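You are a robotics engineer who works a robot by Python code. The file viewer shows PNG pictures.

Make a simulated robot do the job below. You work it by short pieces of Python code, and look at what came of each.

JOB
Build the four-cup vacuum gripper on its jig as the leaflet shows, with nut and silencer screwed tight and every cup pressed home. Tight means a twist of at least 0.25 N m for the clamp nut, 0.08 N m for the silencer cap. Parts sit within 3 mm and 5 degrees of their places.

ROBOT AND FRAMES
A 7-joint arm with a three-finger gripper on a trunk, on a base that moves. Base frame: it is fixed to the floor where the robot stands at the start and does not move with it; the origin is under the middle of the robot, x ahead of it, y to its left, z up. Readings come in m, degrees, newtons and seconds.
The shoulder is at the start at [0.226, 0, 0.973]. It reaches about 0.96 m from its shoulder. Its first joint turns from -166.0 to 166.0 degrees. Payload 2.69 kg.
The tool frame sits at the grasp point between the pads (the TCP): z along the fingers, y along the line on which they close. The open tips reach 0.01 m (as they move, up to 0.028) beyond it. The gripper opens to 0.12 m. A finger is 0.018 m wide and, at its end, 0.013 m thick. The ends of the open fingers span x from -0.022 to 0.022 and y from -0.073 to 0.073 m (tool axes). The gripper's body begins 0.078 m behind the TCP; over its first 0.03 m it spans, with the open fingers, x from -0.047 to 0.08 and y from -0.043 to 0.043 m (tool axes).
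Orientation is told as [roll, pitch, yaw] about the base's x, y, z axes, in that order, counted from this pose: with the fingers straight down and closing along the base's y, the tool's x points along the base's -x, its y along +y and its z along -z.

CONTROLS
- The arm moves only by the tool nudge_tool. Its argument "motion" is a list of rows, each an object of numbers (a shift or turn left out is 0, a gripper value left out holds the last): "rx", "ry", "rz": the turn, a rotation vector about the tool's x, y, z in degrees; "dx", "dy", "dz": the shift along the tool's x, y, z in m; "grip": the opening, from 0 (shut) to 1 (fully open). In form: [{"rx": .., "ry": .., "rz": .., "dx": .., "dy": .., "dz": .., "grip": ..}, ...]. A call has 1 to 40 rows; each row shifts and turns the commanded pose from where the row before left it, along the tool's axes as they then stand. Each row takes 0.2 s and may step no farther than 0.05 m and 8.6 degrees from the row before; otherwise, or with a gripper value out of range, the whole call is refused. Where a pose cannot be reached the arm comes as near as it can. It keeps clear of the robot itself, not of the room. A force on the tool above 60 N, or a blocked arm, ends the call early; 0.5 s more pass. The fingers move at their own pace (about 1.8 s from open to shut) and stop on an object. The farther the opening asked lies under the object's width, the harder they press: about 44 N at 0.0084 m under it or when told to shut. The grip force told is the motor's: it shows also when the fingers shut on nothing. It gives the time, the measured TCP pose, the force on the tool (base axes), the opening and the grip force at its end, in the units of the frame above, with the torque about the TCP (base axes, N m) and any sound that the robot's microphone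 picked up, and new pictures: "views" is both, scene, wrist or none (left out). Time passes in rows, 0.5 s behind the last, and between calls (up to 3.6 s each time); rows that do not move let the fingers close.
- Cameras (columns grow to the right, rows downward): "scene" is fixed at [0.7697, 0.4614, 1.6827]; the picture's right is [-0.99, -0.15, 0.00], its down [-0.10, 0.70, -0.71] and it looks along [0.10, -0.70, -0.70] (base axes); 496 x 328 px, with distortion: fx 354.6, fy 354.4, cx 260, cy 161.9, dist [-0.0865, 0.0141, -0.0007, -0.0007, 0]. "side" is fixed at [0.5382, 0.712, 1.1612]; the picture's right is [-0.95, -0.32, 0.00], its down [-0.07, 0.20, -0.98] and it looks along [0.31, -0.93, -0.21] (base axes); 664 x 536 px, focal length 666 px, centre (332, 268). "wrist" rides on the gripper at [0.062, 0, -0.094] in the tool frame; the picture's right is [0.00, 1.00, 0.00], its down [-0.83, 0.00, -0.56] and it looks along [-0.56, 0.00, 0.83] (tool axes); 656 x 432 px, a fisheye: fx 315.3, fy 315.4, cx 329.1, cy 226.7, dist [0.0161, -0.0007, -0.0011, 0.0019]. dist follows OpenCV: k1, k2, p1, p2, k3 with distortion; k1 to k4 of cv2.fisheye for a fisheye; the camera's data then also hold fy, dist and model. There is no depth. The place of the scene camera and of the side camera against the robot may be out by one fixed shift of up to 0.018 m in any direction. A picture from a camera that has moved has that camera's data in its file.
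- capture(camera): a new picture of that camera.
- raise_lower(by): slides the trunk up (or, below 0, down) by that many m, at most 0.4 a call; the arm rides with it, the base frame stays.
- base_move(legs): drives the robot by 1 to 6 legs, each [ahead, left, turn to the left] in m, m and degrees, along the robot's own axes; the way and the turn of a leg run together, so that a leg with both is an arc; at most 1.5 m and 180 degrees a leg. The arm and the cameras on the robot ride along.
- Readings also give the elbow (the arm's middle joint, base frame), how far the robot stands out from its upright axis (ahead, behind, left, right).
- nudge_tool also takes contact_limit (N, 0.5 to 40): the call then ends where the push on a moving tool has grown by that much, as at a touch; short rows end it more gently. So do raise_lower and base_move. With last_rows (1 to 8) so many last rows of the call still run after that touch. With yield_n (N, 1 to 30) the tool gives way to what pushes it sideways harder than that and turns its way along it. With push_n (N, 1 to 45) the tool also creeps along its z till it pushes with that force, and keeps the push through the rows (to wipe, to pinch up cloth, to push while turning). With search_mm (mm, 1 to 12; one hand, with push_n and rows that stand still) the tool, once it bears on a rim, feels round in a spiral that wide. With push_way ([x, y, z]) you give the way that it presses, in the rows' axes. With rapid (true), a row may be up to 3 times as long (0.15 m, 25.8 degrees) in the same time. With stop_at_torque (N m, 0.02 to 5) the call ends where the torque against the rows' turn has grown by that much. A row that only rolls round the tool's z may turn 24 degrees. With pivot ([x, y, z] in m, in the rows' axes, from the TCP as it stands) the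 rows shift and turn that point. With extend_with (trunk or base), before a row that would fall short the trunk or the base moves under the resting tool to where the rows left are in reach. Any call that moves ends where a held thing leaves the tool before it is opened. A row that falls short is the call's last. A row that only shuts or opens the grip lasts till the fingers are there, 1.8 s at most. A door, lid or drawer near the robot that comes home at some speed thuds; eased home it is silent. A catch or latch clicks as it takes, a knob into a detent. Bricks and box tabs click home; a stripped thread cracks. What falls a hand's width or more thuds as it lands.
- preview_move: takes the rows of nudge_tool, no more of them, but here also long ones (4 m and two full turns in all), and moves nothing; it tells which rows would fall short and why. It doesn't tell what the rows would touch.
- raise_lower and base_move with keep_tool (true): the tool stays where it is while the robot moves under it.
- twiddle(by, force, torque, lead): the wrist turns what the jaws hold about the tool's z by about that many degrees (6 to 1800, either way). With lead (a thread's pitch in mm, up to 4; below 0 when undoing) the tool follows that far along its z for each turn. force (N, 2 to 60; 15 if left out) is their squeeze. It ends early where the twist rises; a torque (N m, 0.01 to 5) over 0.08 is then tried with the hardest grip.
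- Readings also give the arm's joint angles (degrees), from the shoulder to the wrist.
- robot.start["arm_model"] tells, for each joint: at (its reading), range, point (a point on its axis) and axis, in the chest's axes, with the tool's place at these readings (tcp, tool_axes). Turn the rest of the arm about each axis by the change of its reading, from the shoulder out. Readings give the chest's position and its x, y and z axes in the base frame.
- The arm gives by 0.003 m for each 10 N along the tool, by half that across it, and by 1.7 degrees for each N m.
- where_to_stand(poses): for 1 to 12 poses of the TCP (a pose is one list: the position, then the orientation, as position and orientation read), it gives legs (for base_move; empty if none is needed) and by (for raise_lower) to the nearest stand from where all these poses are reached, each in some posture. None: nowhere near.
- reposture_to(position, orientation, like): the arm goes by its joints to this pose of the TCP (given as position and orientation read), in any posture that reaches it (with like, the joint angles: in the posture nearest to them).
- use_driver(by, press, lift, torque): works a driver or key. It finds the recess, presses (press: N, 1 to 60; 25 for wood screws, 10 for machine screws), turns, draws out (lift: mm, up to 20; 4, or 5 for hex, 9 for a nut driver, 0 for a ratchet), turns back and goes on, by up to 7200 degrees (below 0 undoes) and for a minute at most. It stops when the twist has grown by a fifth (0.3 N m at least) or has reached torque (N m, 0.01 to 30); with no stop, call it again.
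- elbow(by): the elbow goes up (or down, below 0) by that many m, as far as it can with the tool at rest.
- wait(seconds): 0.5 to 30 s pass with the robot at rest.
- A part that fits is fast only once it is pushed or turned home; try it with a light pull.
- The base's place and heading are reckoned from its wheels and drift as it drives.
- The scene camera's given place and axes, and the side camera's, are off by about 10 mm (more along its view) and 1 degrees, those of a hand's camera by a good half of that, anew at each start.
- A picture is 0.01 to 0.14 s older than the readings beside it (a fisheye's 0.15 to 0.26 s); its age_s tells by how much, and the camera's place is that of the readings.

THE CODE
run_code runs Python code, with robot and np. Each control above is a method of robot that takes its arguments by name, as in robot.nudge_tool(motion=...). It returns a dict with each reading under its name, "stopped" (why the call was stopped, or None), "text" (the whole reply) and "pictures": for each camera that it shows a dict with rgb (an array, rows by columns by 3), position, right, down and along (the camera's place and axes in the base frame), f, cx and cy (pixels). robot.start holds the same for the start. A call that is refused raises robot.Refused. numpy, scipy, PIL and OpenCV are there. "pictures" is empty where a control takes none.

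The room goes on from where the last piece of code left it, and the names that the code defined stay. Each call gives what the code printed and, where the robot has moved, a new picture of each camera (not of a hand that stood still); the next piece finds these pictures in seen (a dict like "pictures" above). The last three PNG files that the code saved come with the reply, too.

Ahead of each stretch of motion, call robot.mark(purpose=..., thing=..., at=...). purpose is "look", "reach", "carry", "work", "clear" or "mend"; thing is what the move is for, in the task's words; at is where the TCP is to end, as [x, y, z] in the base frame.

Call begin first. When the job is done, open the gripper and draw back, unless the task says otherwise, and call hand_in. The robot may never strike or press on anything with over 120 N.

Request:
begin()

```text
The code runs in /workdir/runs/start0.
clock: 0.0
position: [0.5448, 0.1028, 1.0522]
orientation: [0.1, 0.0, 0.0]
ft_force: [0.2, 0.2, 1.3]
ft_torque: [0.02, 0.04, -0.01]
opening: 0.1201
grip_force: 0.1
joint angles: [-81.2, 111.7, 51.6, 112.3, 52.3, 113.2, 133.2]
elbow: [0.3038, 0.3181, 1.1279]
trunk travel left (down, up): [-0.55, 0.063]
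robot x, y, heading: [0.0013, -0.0002, 0.2]
stands out: [0.596, 0.306, 0.392, 0.306]
chest position: [0.1251, 0.0001, 0.9729]
chest axes: [[1.0, 0.0, 0.0], [0.0, 1.0, 0.0], [0.0, 0.0, 1.0]]
at 0 s; pictures: scene, wrist, side
```

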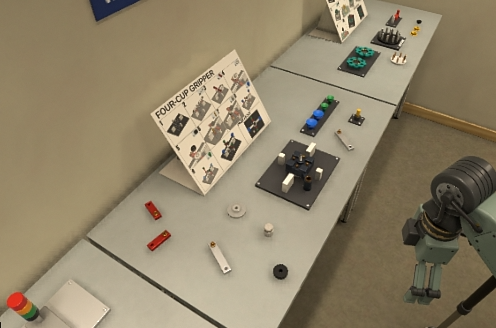

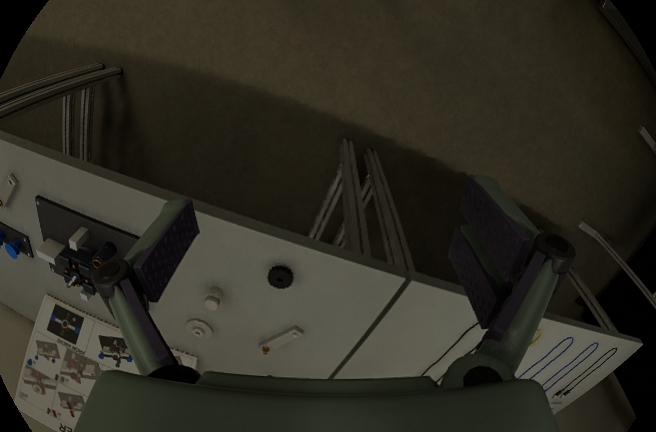

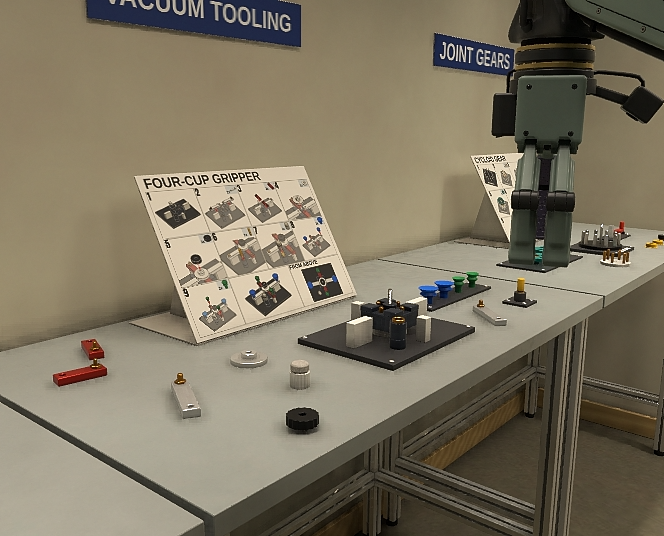

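```python
from PIL import Image
import cv2, os
print(robot.start.keys())
for k,v in robot.start['pictures'].items():
    print(k,{a:b for a,b in v.items() if a!='rgb'})
print(robot.start['arm_model'])
def crop(rgb,box,s,name):
    im=Image.fromarray(rgb).crop(box); im=im.resize((int(im.width*s),int(im.height*s)),Image.LANCZOS); im.save(name)
P=robot.start['pictures']
crop(P['side']['rgb'],(125,155,375,355),5,'a.png')
crop(P['scene']['rgb'],(130,40,390,300),4,'b.png')
crop(P['side']['rgb'],(280,250,560,450),4,'c.png')
print(os.listdir('.'))
```

```text
dict_keys(['stopped', 'text', 'clock', 'position', 'orientation', 'ft_force', 'ft_torque', 'opening', 'grip_force', 'joint angles', 'elbow', 'trunk travel left (down, up)', 'robot x, y, heading', 'stands out', 'chest position', 'chest axes', 'pictures', 'arm_model'])
scene {'position': array([0.7697, 0.4614, 1.6827]), 'right': array([-0.9892, -0.1468,  0.    ]), 'down': array([-0.1034,  0.6964, -0.7101]), 'along': array([ 0.1043, -0.7025, -0.7041]), 'f': 354.6, 'cx': 260.0, 'cy': 161.9, 'fy': 354.4, 'dist': array([-0.0865,  0.0141, -0.0007, -0.0007,  0.    ]), 'model': 'radial', 'age_s': 0.101}
wrist {'position': array([0.4805, 0.1025, 1.1471]), 'right': array([-4.e-03,  1.e+00,  2.e-04]), 'down': array([0.8316, 0.0033, 0.5554]), 'along': array([ 0.5554,  0.0024, -0.8316]), 'f': 315.3, 'cx': 329.1, 'cy': 226.7, 'fy': 315.4, 'dist': array([ 0.0161, -0.0007, -0.0011,  0.0019]), 'model': 'fisheye', 'age_s': 0.222}
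side {'position': array([0.5382, 0.712 , 1.1612]), 'right': array([-0.9471, -0.3211,  0.    ]), 'down': array([-0.0683,  0.2014, -0.9771]), 'along': array([ 0.3137, -0.9254, -0.2127]), 'f': 665.9, 'cx': 332.0, 'cy': 268.0, 'age_s': 0.105}
{'at': [-81.19, 111.73, 51.57, 112.31, 52.34, 113.17, 133.24], 'range': [[-164.0, 164.0], [-66.0, 124.0], [-147.0, 147.0], [2.0, 147.0], [-164.0, 164.0], [-115.0, 115.0], [-172.0, 172.0]], 'point': [[0.1, 0.0, 0.1], [0.1, 0.0, 0.0], [0.1154, 0.0991, 0.04], [0.1773, 0.3182, 0.1536], [0.2644, 0.2664, 0.2188], [0.4185, 0.1024, 0.3152], [0.4185, 0.1024, 0.2452]], 'axis': [[0.0, 0.0, -1.0], [0.9882, -0.1532, 0.0], [0.1424, 0.918, 0.3702], [0.6586, 0.1913, -0.7277], [0.6295, -0.6699, 0.3936], [0.7287, 0.6848, 0.0], [0.0001, -0.0001, -1.0]], 'slides': [False, False, False, False, False, False, False], 'tcp': [0.4185, 0.1023, 0.0798], 'tool_axes': [[-1.0, 0.0004, -0.0001], [0.0004, 1.0, -0.0001], [0.0001, -0.0001, -1.0]]}
['now.json', '.link', '.new', 'a.png', '.mark', 'c.png', '.shown', 'printed.txt', 'pics', 'b.png']
at 0 s; pictures: a.png, b.png, c.png
```

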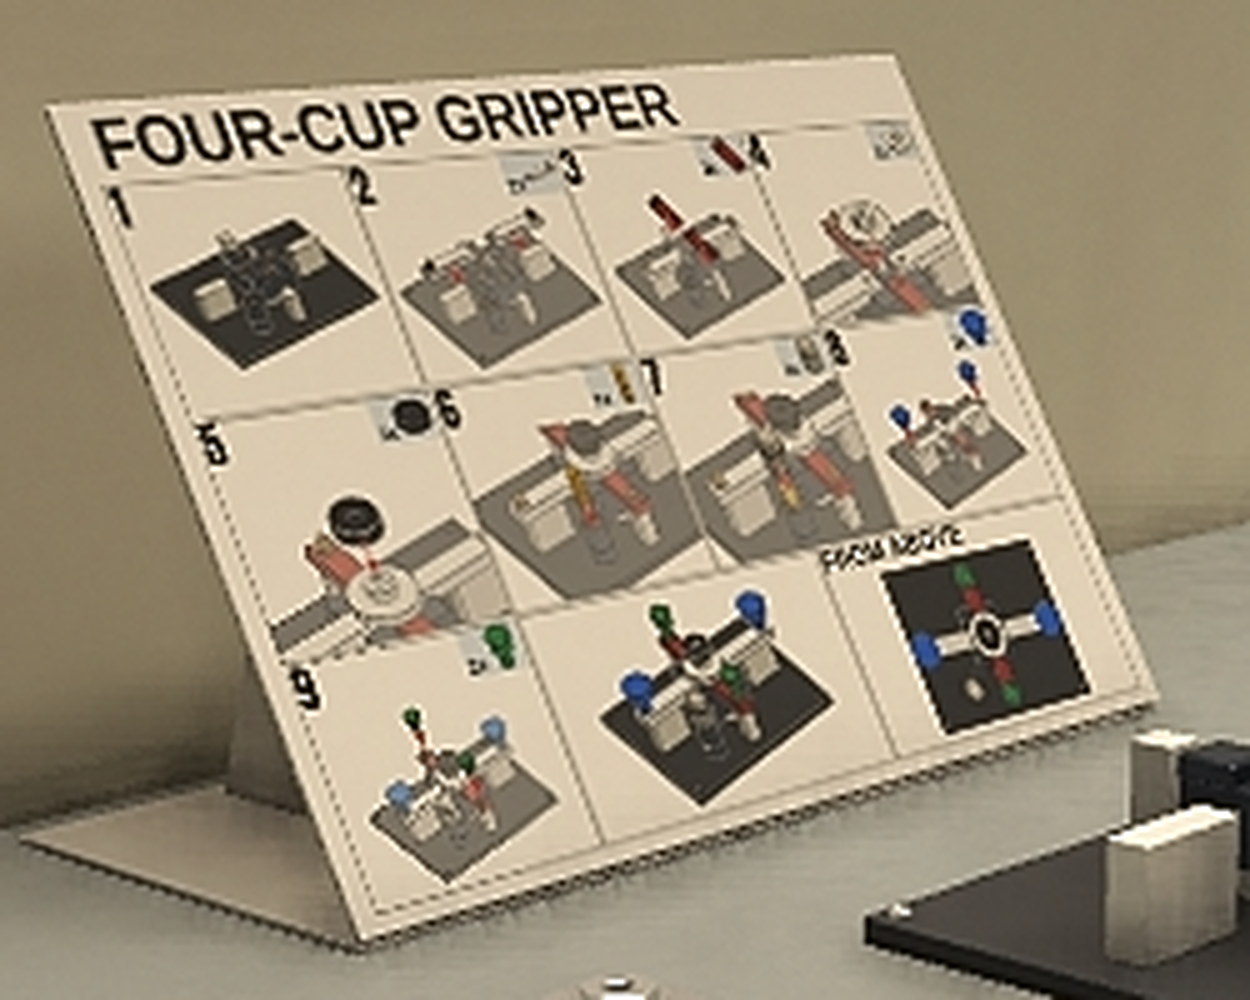

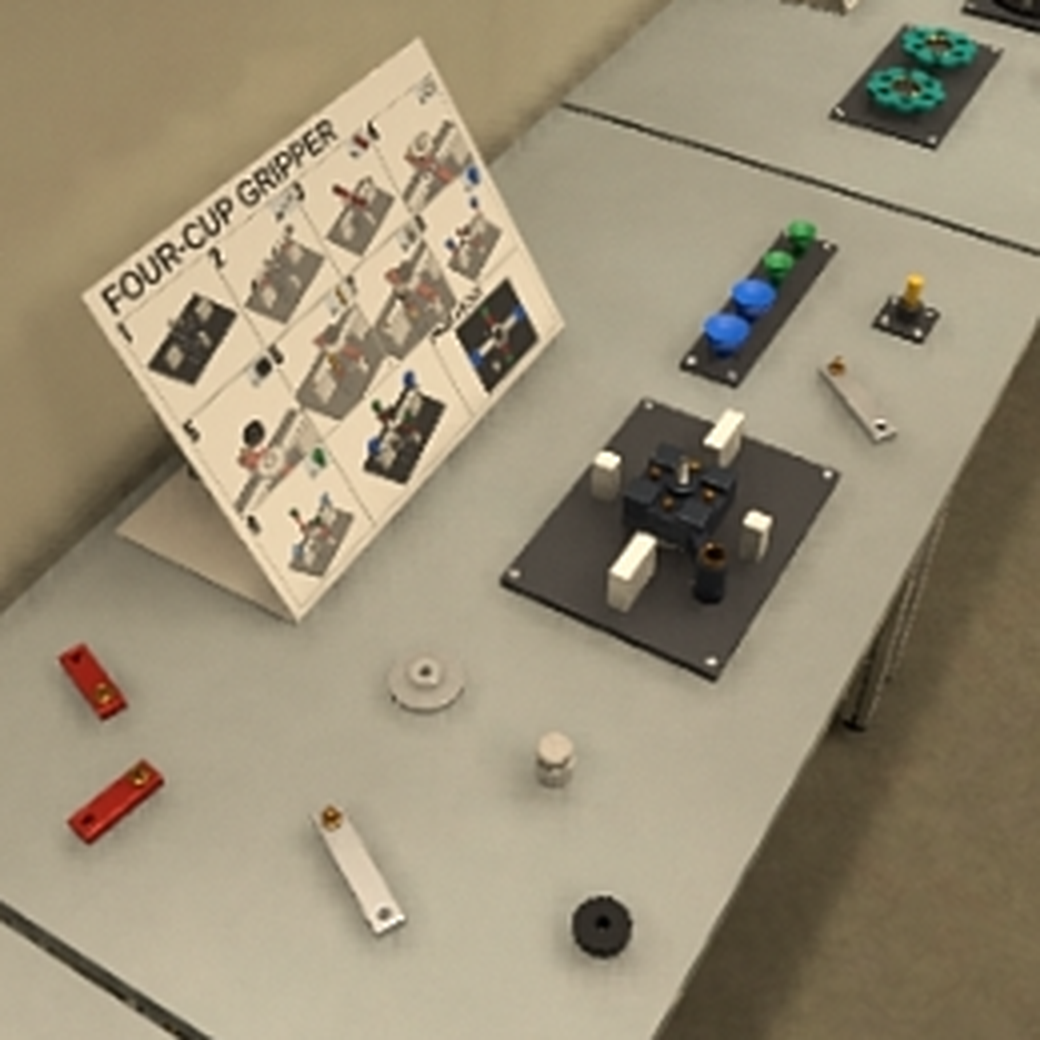

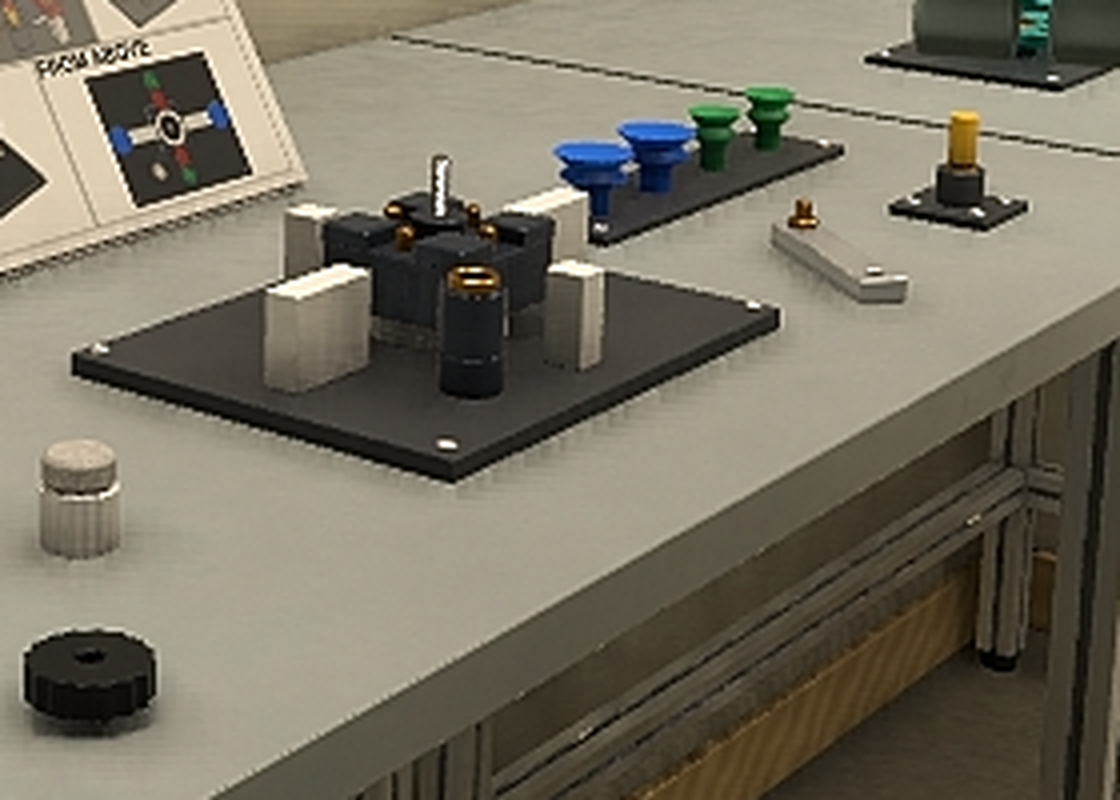

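```python
def ray(c,u,v):
    fx=c['f']; fy=c.get('fy',fx); K=np.array([[fx,0,c['cx']],[0,fy,c['cy']],[0,0,1.]])
    m=c.get('model')
    if m=='fisheye':
        xd=np.array([(u-c['cx'])/fx,(v-c['cy'])/fy]); td=np.linalg.norm(xd); k=c['dist']; t=td
        for _ in range(20):
            t=td/(1+k[0]*t**2+k[1]*t**4+k[2]*t**6+k[3]*t**8)
        d=np.r_[np.sin(t)*xd/max(td,1e-12),np.cos(t)]
    elif m=='radial':
        p=cv2.undistortPoints(np.array([[[u,v]]],float),K,np.array(c['dist'],float))[0,0]; d=np.r_[p,1]
    else: d=np.array([(u-c['cx'])/fx,(v-c['cy'])/fy,1])
    w=d[0]*c['right']+d[1]*c['down']+d[2]*c['along']
    return np.array(c['position'],float),w/np.linalg.norm(w)
def proj(c,X):
    X=np.atleast_2d(X)-c['position']; x=X@c['right']; y=X@c['down']; z=X@c['along']
    fx=c['f']; fy=c.get('fy',fx); m=c.get('model')
    if m=='fisheye':
        r=np.hypot(x,y); t=np.arctan2(r,z); k=c['dist']; td=t*(1+k[0]*t**2+k[1]*t**4+k[2]*t**6+k[3]*t**8)
        a=x/np.maximum(r,1e-12)*td; b=y/np.maximum(r,1e-12)*td
    elif m=='radial':
        a=x/z;b=y/z;k=c['dist'];r2=a*a+b*b;s=1+k[0]*r2+k[1]*r2**2+k[4]*r2**3
        a,b=a*s+2*k[2]*a*b+k[3]*(r2+2*a*a), b*s+k[2]*(r2+2*b*b)+2*k[3]*a*b
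    else: a=x/z;b=y/z
    return np.c_[fx*a+c['cx'],fy*b+c['cy']]
def tri(rs):
    A=np.zeros((3,3));b=np.zeros(3)
    for o,d in rs:
        M=np.eye(3)-np.outer(d,d);A+=M;b+=M@o
    X=np.linalg.solve(A,b)
    return X,[float(np.linalg.norm(np.cross(X-o,d))) for o,d in rs]
def onz(c,u,v,z):
    o,d=ray(c,u,v); return o+d*(z-o[2])/d[2]
def avg(cam,n=8):
    ps=[robot.capture(camera=cam)['pictures'][cam] for _ in range(n)]
    p=dict(ps[-1]); p['rgb']=np.clip(np.mean([q['rgb'].astype(float) for q in ps],0)+.5,0,255).astype(np.uint8); return p
S0=avg('scene');D0=avg('side');W0=avg('wrist')
def sc(x,y): return (130+x/4-.5,40+y/4-.5)
def sd(x,y): return (280+x/4-.5,250+y/4-.5)
pairs={'screw_near':((712,661),(447,443)),'screw_left':((514,574),(99,348)),'screw_right':((828,474),(753,304)),'stud':((684,464),(440,157)),'tube':((712,552),(474,277)),'nut':((602,922),(89,656)),'sil':((554,745),(79,452)),'yel':((914,279),(964,115)),'b1':((726,329),(594,153)),'b2':((753,294),(657,132)),'g1':((779,261),(715,112)),'g2':((802,231),(770,94)),'barb':((837,361),(804,202)),'hole':((881,427),(874,271))}
for k,(a,b) in pairs.items():
    X,e=tri([ray(S0,*sc(*a)),ray(D0,*sd(*b))]); print(k,X.round(4),np.round(e,4), proj(W0,X).round(0))
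# rectify leaflet
q=np.float32([[125+48/5,155+103/5],[125+893/5,155+56/5],[125+1160/5,155+708/5],[125+362/5,155+946/5]])-.5
H=cv2.getPerspectiveTransform(q,np.float32([[0,0],[1500,0],[1500,1100],[0,1100]]))
Image.fromarray(cv2.warpPerspective(D0['rgb'],H,(1500,1100),flags=cv2.INTER_CUBIC)).save('a.png')
g=(255*(W0['rgb']/255.*2.2).clip(0,1)).astype(np.uint8)
crop(g,(0,160,330,432),4,'b.png')
crop(D0['rgb'],(30,320,350,450),4.5,'c.png')
```

```text
screw_near [ 0.7422 -0.2259  0.8172] [0.0194 0.0194] [[118. 248.]]
screw_left [ 0.9068 -0.2911  0.817 ] [0.0203 0.0203] [[125. 315.]]
screw_right [ 0.6549 -0.4479  0.8168] [0.0216 0.0216] [[ 16. 204.]]
stud [ 0.7795 -0.3612  0.8936] [0.0198 0.0198] [[ 48. 291.]]
tube [ 0.7502 -0.2997  0.8607] [0.0192 0.0192] [[ 74. 267.]]
nut [0.7988 0.0079 0.8224] [0.0164 0.0164] [[263. 285.]]
sil [ 0.849  -0.1158  0.8385] [0.0179 0.0179] [[191. 311.]]
yel [ 0.5782 -0.6927  0.8564] [0.0241 0.0241] [[-64. 186.]]
b1 [ 0.755  -0.6047  0.8417] [0.0233 0.0233] [[ -8. 254.]]
b2 [ 0.732  -0.6634  0.8416] [0.0241 0.0241] [[-24. 244.]]
g1 [ 0.7089 -0.7208  0.8421] [0.0252 0.0252] [[-39. 235.]]
g2 [ 0.6863 -0.778   0.8418] [0.0254 0.0254] [[-51. 226.]]
barb [ 0.6483 -0.59    0.8288] [0.0225 0.0225] [[-23. 207.]]
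hole [ 0.6078 -0.5152  0.8182] [0.0223 0.0223] [[-11. 183.]]
at 0 s; pictures: a.png, b.png, c.png
```

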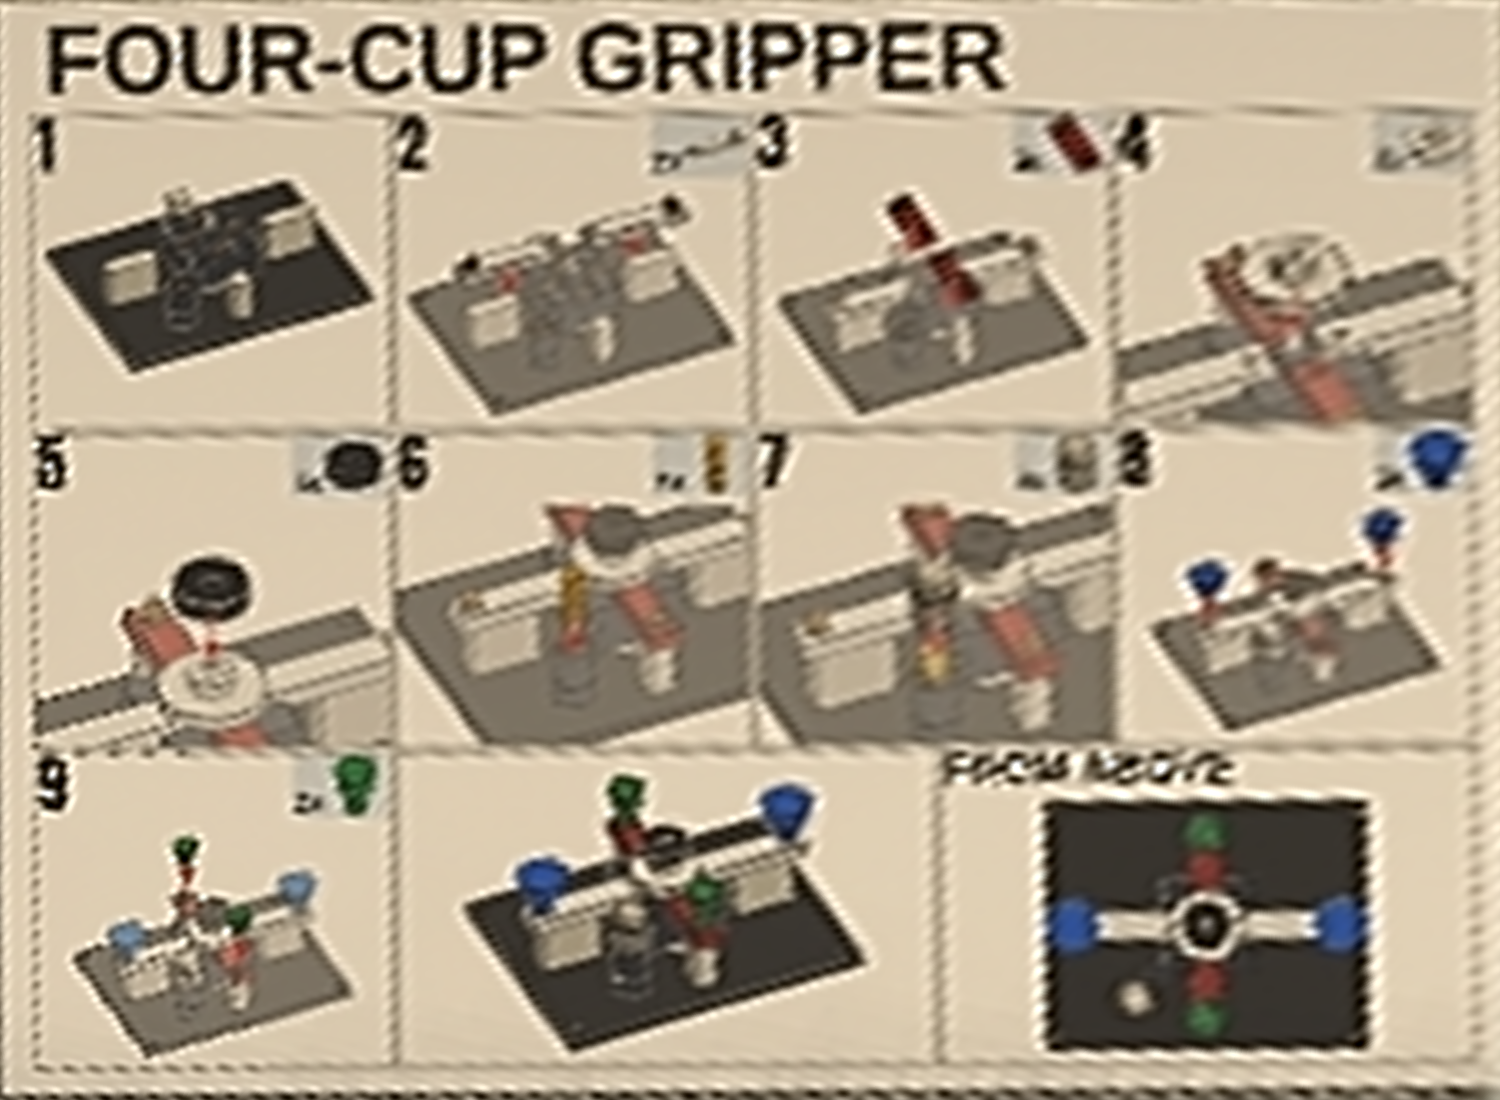

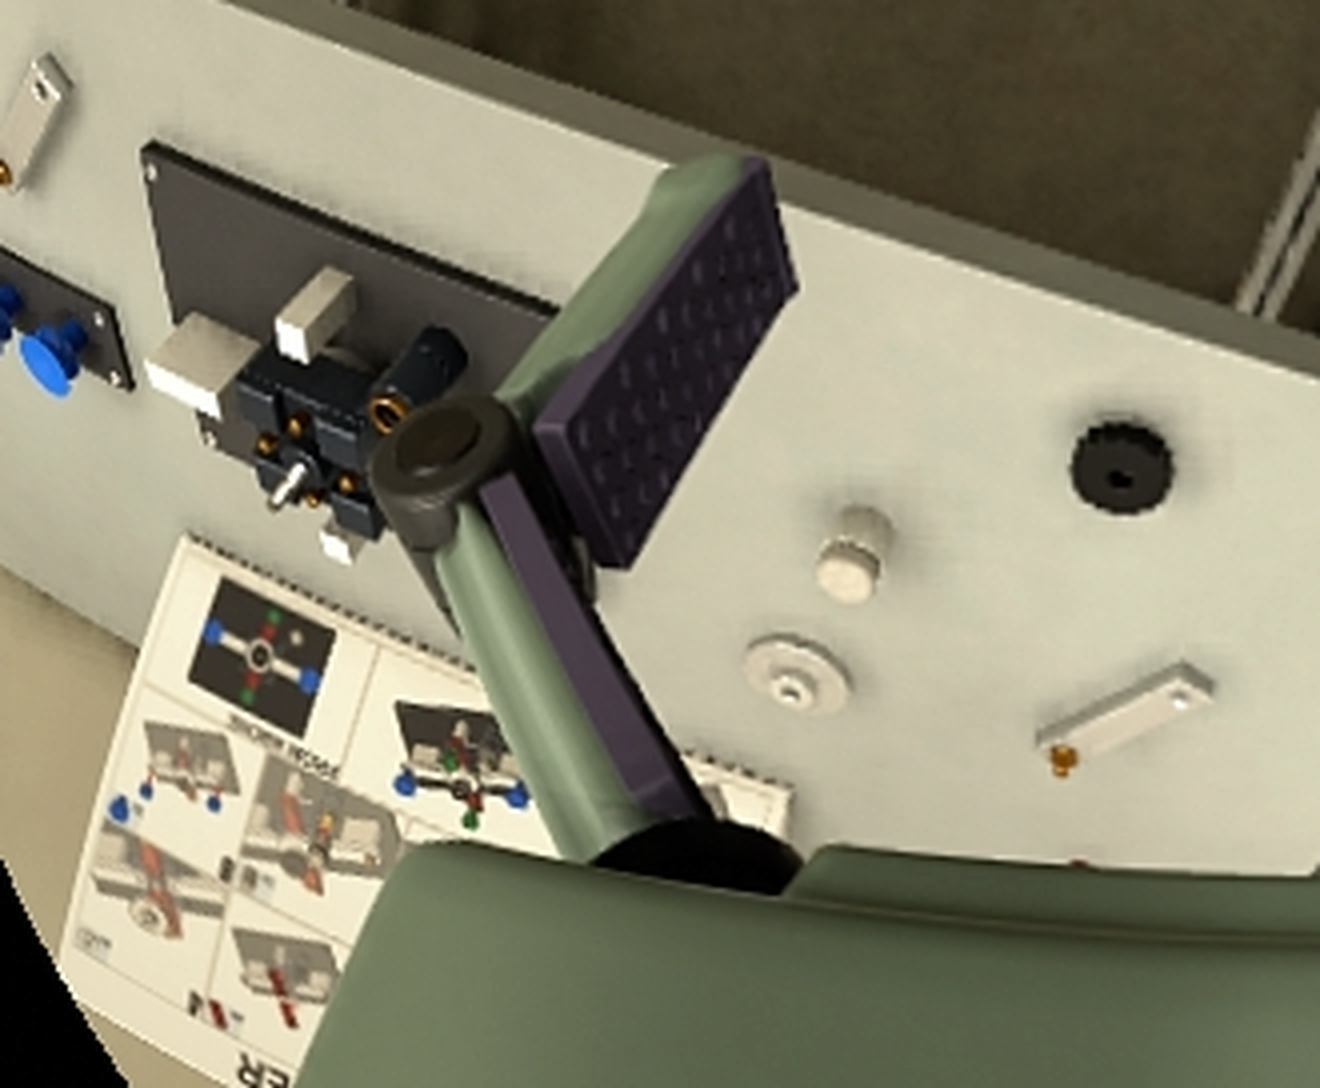

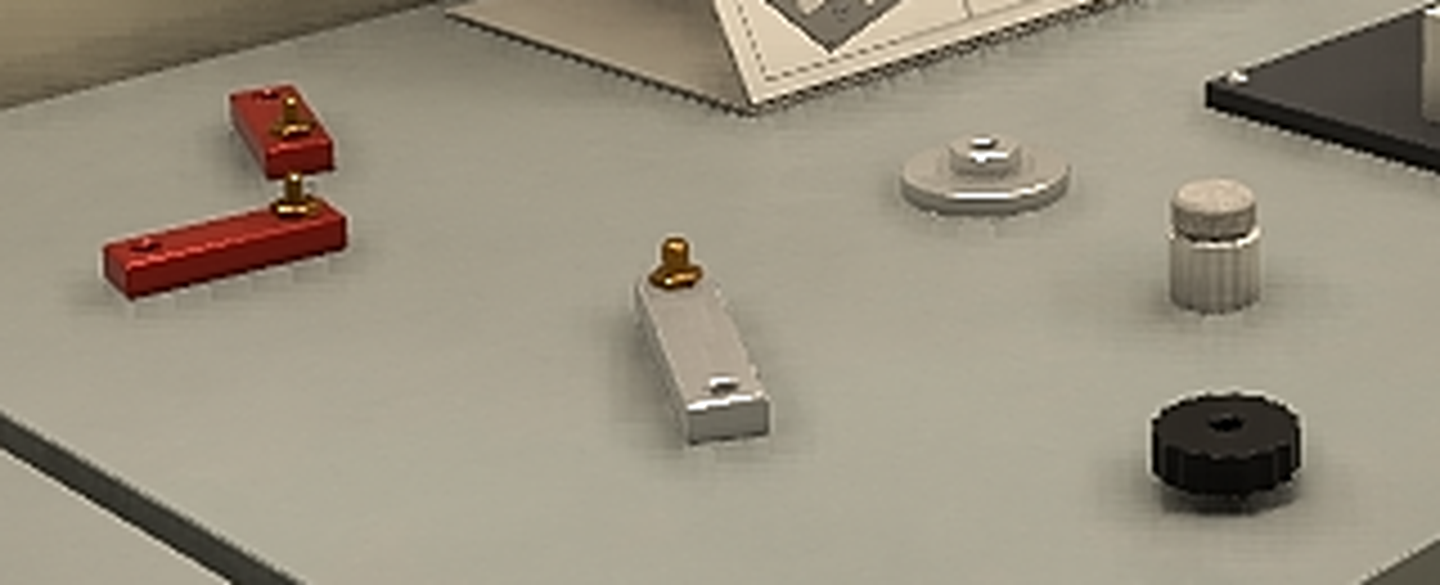

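```python
from scipy.spatial.transform import Rotation as Rot
from scipy.optimize import least_squares
def s2(x,y): return (30+x/4.5-.5,320+y/4.5-.5)
def wd(x,y): return (x/4-.5,160+y/4-.5)
obs={k:{'S':sc(*a),'D':sd(*b)} for k,(a,b) in pairs.items()}
obs['screw_right']['W']=wd(151,173); obs['stud']['W']=wd(274,502); obs['tube']['W']=wd(387,412); obs['nut']['W']=wd(1120,476); obs['sil']['W']=wd(846,578); obs['b1']['W']=wd(45,368); obs['hole']['W']=wd(41,88)
obs['screw_far']={'S':sc(649,405),'W':wd(209,439)}
obs['disc']={'S':sc(426,671),'D':s2(984,143),'W':wd(790,694)}
obs['L1hole']={'S':sc(384,914),'D':s2(722,383),'W':wd(1181,699)}
obs['L1barb']={'S':sc(330,812),'D':s2(675,242),'W':wd(1061,770)}
obs['R1hole']={'S':sc(87,821),'D':s2(146,243)}
obs['R1barb']={'S':sc(140,768),'D':s2(293,175)}
obs['R2hole']={'S':sc(77,658),'D':s2(265,94)}
obs['R2barb']={'S':sc(101,688),'D':s2(290,99)}
obs['leafBR']={'S':sc(565,325),'D':(125+1160/5-.5,155+708/5-.5),'W':wd(188,535)}
obs['leafBL']={'S':sc(298,622),'D':(125+362/5-.5,155+946/5-.5),'W':wd(792,785)}
obs['leafTR']={'S':sc(418,38),'D':(125+893/5-.5,155+56/5-.5)}
obs['leafTL']={'S':sc(82,296),'D':(125+48/5-.5,155+103/5-.5)}
def pert(c,p):
    c=dict(c); R=Rot.from_rotvec(p[3:6]).as_matrix(); c['position']=c['position']+p[:3]
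    for k in('right','down','along'): c[k]=R@c[k]
    return c
names=list(obs); C0={'S':S0,'D':D0,'W':W0}
X0=np.array([tri([ray(C0[c],*uv) for c,uv in obs[k].items()])[0] for k in names])
def res(p):
    C={'S':pert(S0,p[:6]),'D':pert(D0,p[6:12]),'W':pert(W0,p[12:18])}; X=p[18:].reshape(-1,3); r=[]
    for i,k in enumerate(names):
        for c,uv in obs[k].items(): r+=list((proj(C[c],X[i])[0]-uv)/.4)
    r+=list(p[:18]/np.r_[[.012]*3,[.012]*3,[.012]*3,[.012]*3,[.004]*3,[.007]*3])
    ix=[names.index(k) for k in('screw_near','screw_left','screw_right','screw_far')]
    r+=list((X[ix,2]-X[ix,2].mean())/.0005)
    ix=[names.index(k) for k in('hole','L1hole','R1hole','R2hole')]
    r+=list((X[ix,2]-X[ix,2].mean())/.0005)
    return np.array(r)
o=least_squares(res,np.r_[np.zeros(18),X0.ravel()],loss='soft_l1')
print(o.x[:18].reshape(6,3).round(4),o.cost)
PT=dict(zip(names,o.x[18:].reshape(-1,3)))
for k in names: print(k,PT[k].round(4))
Sc=pert(S0,o.x[:6]);Dc=pert(D0,o.x[6:12]);Wc=pert(W0,o.x[12:18])
zt=PT['hole'][2]-.01
for uv in [(660,1035),(1038,325),(860,680)]: print('edge',onz(Sc,*sc(*uv),zt))
print(robot.where_to_stand(poses=[list(PT[k])+[0,0,-21] for k in('R1hole','R2hole','g2','yel','stud','nut')]))
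```

```text
[[ 0.0171 -0.002  -0.0182]
 [ 0.0287  0.0015  0.014 ]
 [ 0.0017  0.0045 -0.0228]
 [-0.0026  0.0053 -0.0044]
 [-0.0014 -0.0003  0.0028]
 [-0.0041  0.001  -0.    ]] 23.132255281093034
screw_near [ 0.7516 -0.2015  0.7955]
screw_left [ 0.9136 -0.2638  0.7955]
screw_right [ 0.6668 -0.4171  0.7955]
stud [ 0.7891 -0.339   0.8687]
tube [ 0.7593 -0.2736  0.8382]
nut [0.8065 0.0267 0.8008]
sil [ 0.8559 -0.0927  0.8169]
yel [ 0.5926 -0.6524  0.8343]
b1 [ 0.7652 -0.5659  0.8204]
b2 [ 0.7427 -0.6224  0.8199]
g1 [ 0.7206 -0.6774  0.8203]
g2 [ 0.6985 -0.7315  0.8203]
barb [ 0.6603 -0.5527  0.8076]
hole [ 0.6201 -0.4811  0.7969]
screw_far [ 0.8264 -0.4798  0.7955]
disc [ 0.9633 -0.1555  0.8001]
L1hole [0.9499 0.0402 0.797 ]
L1barb [ 1.0013 -0.0221  0.8082]
R1hole [1.1702 0.0074 0.7971]
R1barb [ 1.145  -0.032   0.8089]
R2hole [ 1.2303 -0.1255  0.797 ]
R2barb [ 1.1955 -0.095   0.8086]
leafBR [ 0.9178 -0.5811  0.7864]
leafBL [ 1.074  -0.1944  0.7868]
leafTR [ 1.0591 -0.6413  1.0492]
leafTL [ 1.2145 -0.2509  1.0516]
edge [0.76095976 0.09100507 0.78692368]
edge [ 0.46318954 -0.66276957  0.78692368]
edge [ 0.63720576 -0.20803729  0.78692368]
{'stopped': None, 'text': 'legs: [[0.45, -0.15, 0.0]]\nby: -0.1', 'legs': [[0.45, -0.15, 0.0]], 'by': -0.1, 'pictures': {}}
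at 0 s; pictures: scene, wrist, side
```

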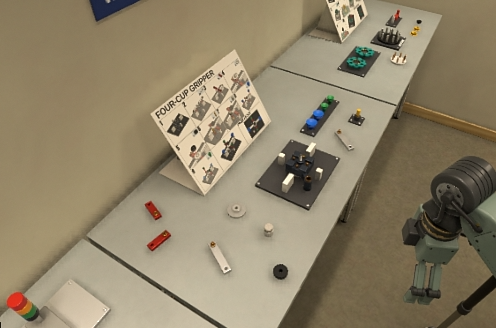

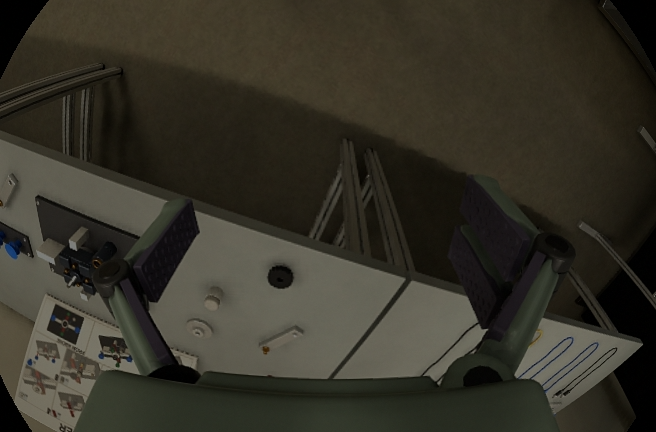

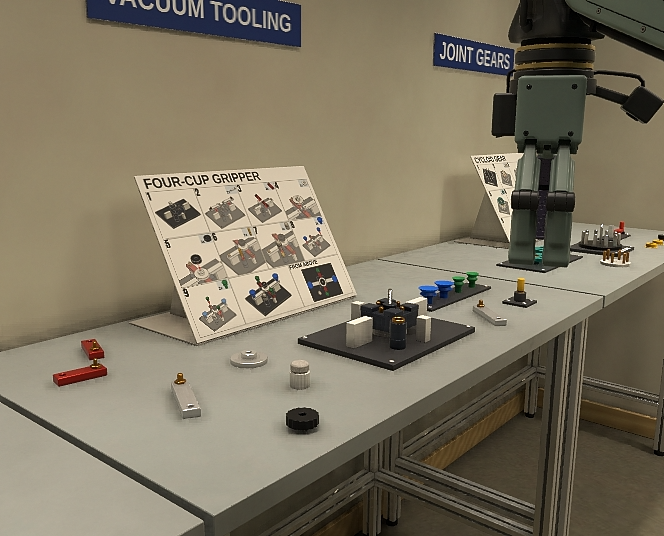

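```python
AM=robot.start['arm_model']; q0=np.array(AM['at']); RNG=np.array(AM['range']); AX=np.array(AM['axis']); AX/=np.linalg.norm(AX,axis=1)[:,None]; PP=np.array(AM['point'])
def fk(q,full=False):
    R=np.eye(3);t=np.zeros(3);pts=[];axs=[]
    for i in range(7):
        pts.append(R@PP[i]+t);axs.append(R@AX[i])
        Ri=Rot.from_rotvec(AX[i]*np.radians(q[i]-q0[i])).as_matrix(); ti=PP[i]-Ri@PP[i]
        t=R@ti+t;R=R@Ri
    p=R@np.array(AM['tcp'])+t; Rt=R@np.array(AM['tool_axes']).T
    return (p,Rt,np.array(pts),np.array(axs)) if full else (p,Rt)
R0=np.diag([-1.,1,-1])
def Rof(o): return Rot.from_euler('xyz',o,degrees=True).as_matrix()@R0
def ik(p,R,qi,it=80):
    q=np.array(qi,float)
    for _ in range(it):
        pp,RR,pts,axs=fk(q,True); e=np.r_[p-pp,.3*Rot.from_matrix(R@RR.T).as_rotvec()]
        J=np.r_[np.cross(axs,pp-pts).T,.3*axs.T]; Ji=J.T@np.linalg.inv(J@J.T+1e-4*np.eye(6))
        m=(q-RNG.mean(1))/(np.ptp(RNG,axis=1)/2); dq=Ji@e+(np.eye(7)-Ji@J)@(-.1*m**7)
        q=np.clip(q+np.degrees(dq)*min(1,.3/np.abs(dq).max()),RNG[:,0],RNG[:,1])
    return q,np.linalg.norm(e)
a=PT['screw_near']-PT['screw_right']+PT['screw_left']-PT['screw_far']; TH=np.degrees(np.arctan2(a[1],a[0]))-90; print('table yaw',TH)
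N=np.array([np.cos(np.radians(TH)),np.sin(np.radians(TH)),0]);T=np.array([-N[1],N[0],0])
for k in names: print(k,round(PT[k]@N,4),round(PT[k]@T,4),round(PT[k][2],4))
for h,b in[('hole','barb'),('L1hole','L1barb'),('R1hole','R1barb'),('R2hole','R2barb')]:
    d=PT[b]-PT[h];print(h,np.hypot(*d[:2]).round(4),'hole->barb dir rel table',(np.degrees(np.arctan2(d[1],d[0]))-TH).round(1))
tg={'R2':((PT['R2hole']+PT['R2barb'])/2,0),'R1':((PT['R1hole']+PT['R1barb'])/2,0),'g2':(PT['g2'],0),'yel':(PT['yel'],0),'nut':(PT['nut'],0),'stud':(PT['stud'],0),'front':(PT['stud']-.06*N,0),'tube':(PT['tube'],0),'L1':(PT['L1hole'],0)}
for bn,bt,dz in[(.32,.08,0),(.32,.08,-.1),(.32,.08,.06)]:
    print('--',bn,bt,dz)
    Rb=Rot.from_euler('z',TH,degrees=True).as_matrix(); ch=bn*N+bt*T+Rb@[.125,0,.973+dz]
    for k,(p,y) in tg.items():
        q,e=ik(Rb.T@(p+[0,0,.03]-ch),Rof([0,0,y]),q0); print(k,q.round(0),round(e,4),(fk(q,True)[2][3]+[.125+bn,bt,.973+dz]).round(2))
```

```text
table yaw -21.72392835206186
screw_near 0.7728 0.091 0.7955
screw_left 0.9463 0.0931 0.7955
screw_right 0.7738 -0.1407 0.7955
stud 0.8585 -0.0228 0.8687
tube 0.8066 0.0268 0.8382
nut 0.7394 0.3233 0.8008
sil 0.8294 0.2307 0.8169
yel 0.792 -0.3867 0.8343
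b1 0.9203 -0.2425 0.8204
b2 0.9204 -0.3033 0.8199
g1 0.9202 -0.3626 0.8203
g2 0.9197 -0.421 0.8203
barb 0.818 -0.269 0.8076
hole 0.7541 -0.2174 0.7969
screw_far 0.9453 -0.1399 0.7955
disc 0.9525 0.2121 0.8001
L1hole 0.8675 0.3889 0.797
L1barb 0.9384 0.3501 0.8082
R1hole 1.0843 0.44 0.7971
R1barb 1.0755 0.3941 0.8089
R2hole 1.1894 0.3388 0.797
R2barb 1.1457 0.3542 0.8086
leafBR 1.0676 -0.2001 0.7864
leafBL 1.0697 0.217 0.7868
leafTR 1.2212 -0.2038 1.0492
leafTL 1.2211 0.2164 1.0516
hole 0.0821 hole->barb dir rel table -39.0
L1hole 0.0808 hole->barb dir rel table -28.7
R1hole 0.0468 hole->barb dir rel table -100.9
R2hole 0.0463 hole->barb dir rel table 160.5
-- 0.32 0.08 0
R2 [-48.  98.  88.  49.  86.  97. 172.] 0.0331 [0.81 0.32 1.02]
R1 [-66.  97.  85.  67.  85.  97. 172.] 0.0337 [0.72 0.39 1.02]
g2 [ 18. 104.  92.  68.  76.  93.  93.] 0.0 [ 0.87 -0.06  1.06]
yel [ 14. 105.  86.  94.  75.  93.  71.] 0.0 [ 0.87 -0.04  1.07]
nut [-121.   95.   74.  138.   75.   97.  161.] 0.0 [0.39 0.4  1.02]
stud [-52. 107.  68. 130.  64.  95.  97.] 0.0 [0.78 0.33 1.09]
front [-53. 106.  63. 139.  59.  94.  89.] 0.0 [0.77 0.34 1.09]
tube [-64. 104.  67. 143.  63.  92.  98.] 0.0 [0.72 0.38 1.07]
L1 [-101.   97.   81.  113.   80.   95.  167.] 0.0 [0.51 0.44 1.03]
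-- 0.32 0.08 -0.1
R2 [-43. 105.  85.  37.  85. 105. 172.] 0.0614 [0.82 0.29 0.97]
R1 [-63. 104.  80.  59.  83. 106. 172.] 0.0498 [0.74 0.37 0.97]
g2 [ 22. 111.  89.  59.  72. 102.  97.] 0.0 [ 0.84 -0.08  1.  ]
yel [ 15. 112.  79.  86.  68. 102.  74.] 0.0 [ 0.86 -0.04  1.01]
nut [-118.  100.   60.  130.   62.  105.  161.] 0.0 [0.41 0.4  0.95]
stud [-51. 113.  58. 120.  53. 103. 100.] 0.0 [0.77 0.31 1.03]
front [-53. 113.  51. 128.  47. 103.  92.] 0.0 [0.76 0.32 1.03]
tube [-64. 110.  53. 133.  50. 100. 101.] 0.0 [0.71 0.37 1.02]
L1 [-99. 103.  71. 107.  71. 104. 168.] 0.0 [0.52 0.43 0.97]
-- 0.32 0.08 0.06
R2 [-49.  93.  90.  52.  87.  92. 172.] 0.027 [0.81 0.33 1.05]
R1 [-67.  94.  90.  69.  87.  92. 172.] 0.0298 [0.72 0.4  1.06]
g2 [ 18. 100.  95.  71.  79.  88.  92.] 0.0 [ 0.87 -0.06  1.09]
yel [ 13. 101.  90.  96.  79.  88.  70.] 0.0 [ 0.88 -0.04  1.1 ]
nut [-122.   95.   85.  140.   83.   89.  162.] 0.0 [0.39 0.4  1.07]
stud [-52. 103.  77. 134.  72.  90.  96.] 0.0 [0.79 0.33 1.12]
front [-53. 103.  73. 144.  69.  90.  87.] 0.0 [0.78 0.34 1.12]
tube [-64. 101.  78. 146.  74.  88.  97.] 0.0 [0.73 0.38 1.11]
L1 [-101.   95.   89.  115.   85.   89.  167.] 0.0 [0.51 0.44 1.07]
at 0 s; pictures: none, as the robot has not moved
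```

```python
for uv in [(0,288),(100,215),(270,66)]: 
    p=onz(Sc,*uv,zt); print('back edge',p@N,p@T)
for uv in [(582,226),(655,300),(600,5),(655,80),(640,130)]:
    p=onz(Wc,*uv,0.02); print('floor thing',p.round(2))
crop(S0['rgb'],(330,120,496,328),5,'a.png')
Image.fromarray((255*(W0['rgb']/255.*2.5).clip(0,1)**.7).astype(np.uint8)).resize((1312,864),Image.LANCZOS).save('b.png')
crop(D0['rgb'],(470,0,664,290),4,'c.png')
```

```text
back edge 1.34927991445496 0.757182390529134
back edge 1.2966167914748388 0.4439812920078355
back edge 1.2697314250602458 -0.5484512654399614
floor thing [1.22 1.47 0.02]
floor thing [2.02 3.09 0.02]
floor thing [0.14 1.2  0.02]
floor thing [0.36 1.7  0.02]
floor thing [0.63 1.67 0.02]
at 0 s; pictures: a.png, b.png, c.png
```

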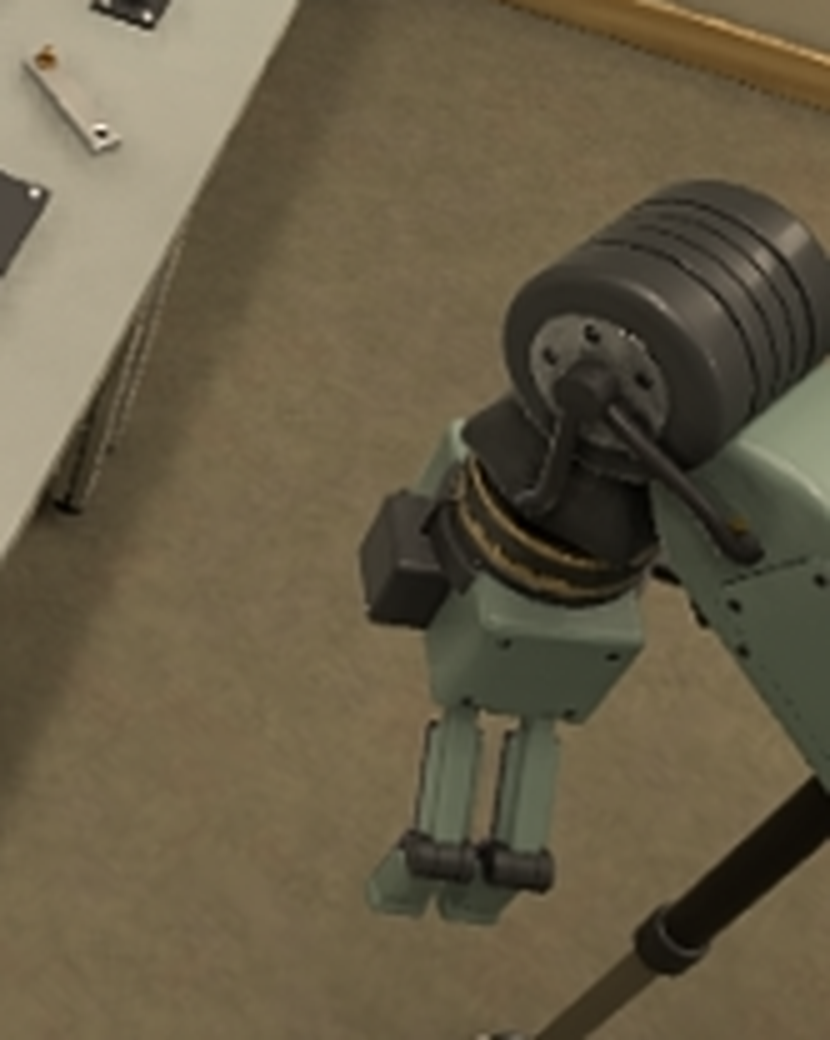

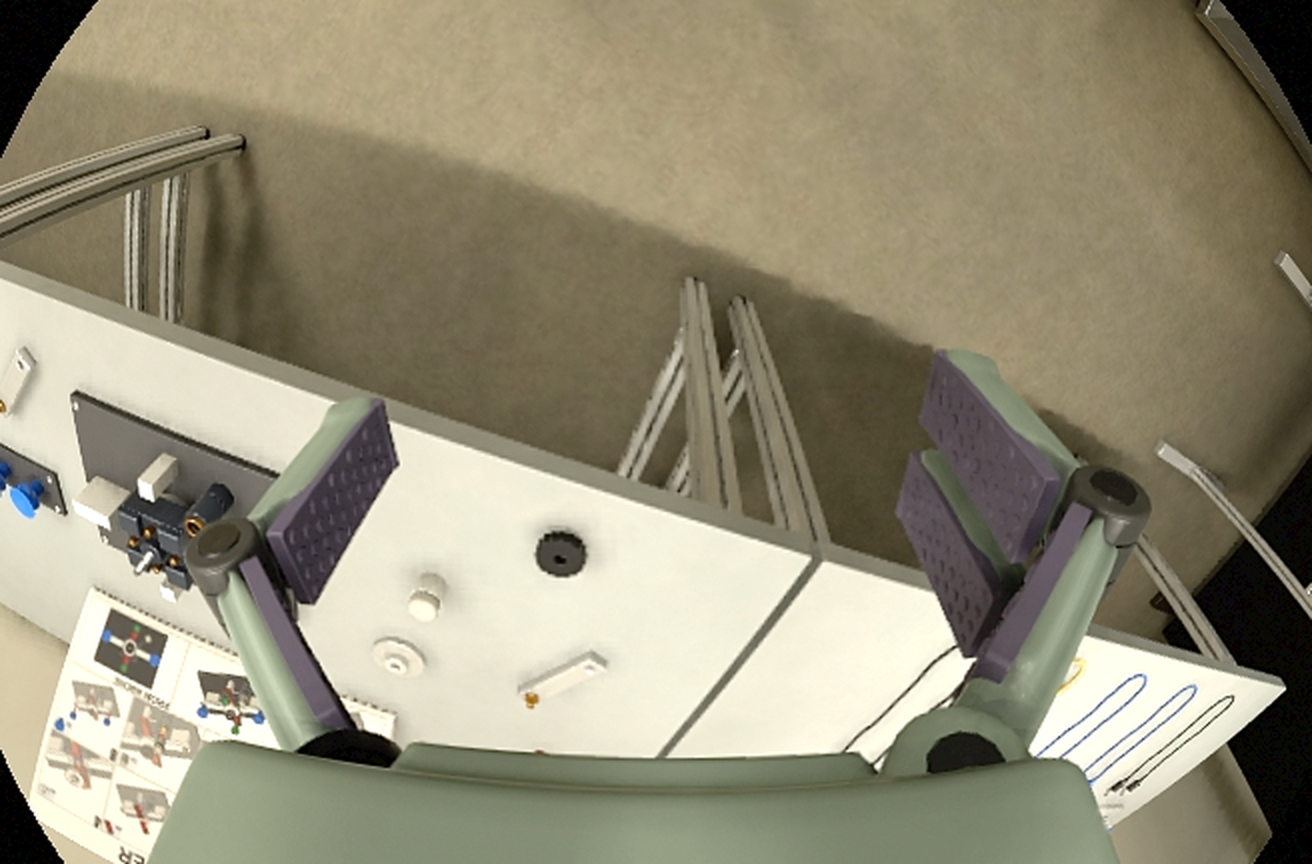

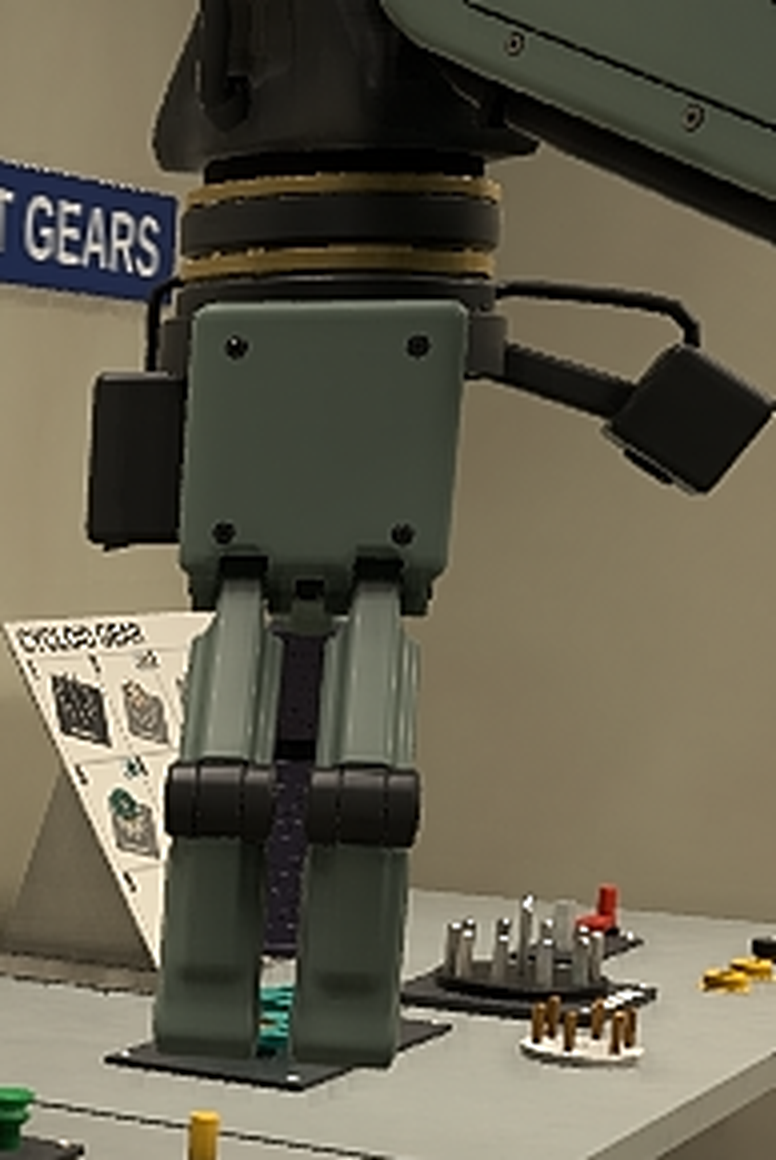

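```python
def show(r):
    print({k:r.get(k) for k in('stopped','position','orientation','ft_force','ft_torque','opening','grip_force','joint angles','elbow')})
    t=[l for l in r['text'].split('\n') if not any(l.startswith(s) for s in('clock','position','orientation','ft_force','ft_torque','opening','grip_force','joint angles','elbow','trunk travel','stands out','chest axes'))]
    print(' | '.join(t))
robot.mark(purpose='reach',thing='long arm',at=[0.865,-0.137,1.052])
r=robot.base_move(legs=[[0.3236,0.030,-21.9]]); show(r); print(r['stands out']); last=r
```

```text
{'stopped': None, 'position': [0.8699, -0.1392, 1.0537], 'orientation': [-0.1, 0.1, -21.8], 'ft_force': [0.1, -0.5, -0.9], 'ft_torque': [0.0, 0.02, -0.04], 'opening': 0.1201, 'grip_force': 0.0, 'joint angles': [-81.2, 111.7, 51.6, 112.3, 52.3, 113.2, 133.2], 'elbow': [0.7219, 0.1506, 1.1276]}
robot x, y, heading: [0.3274, -0.0349, -22.0] | chest position: [0.4427, -0.0804, 0.9737]
[0.596, 0.306, 0.392, 0.306]
at 2 s; pictures: scene, wrist, side
```

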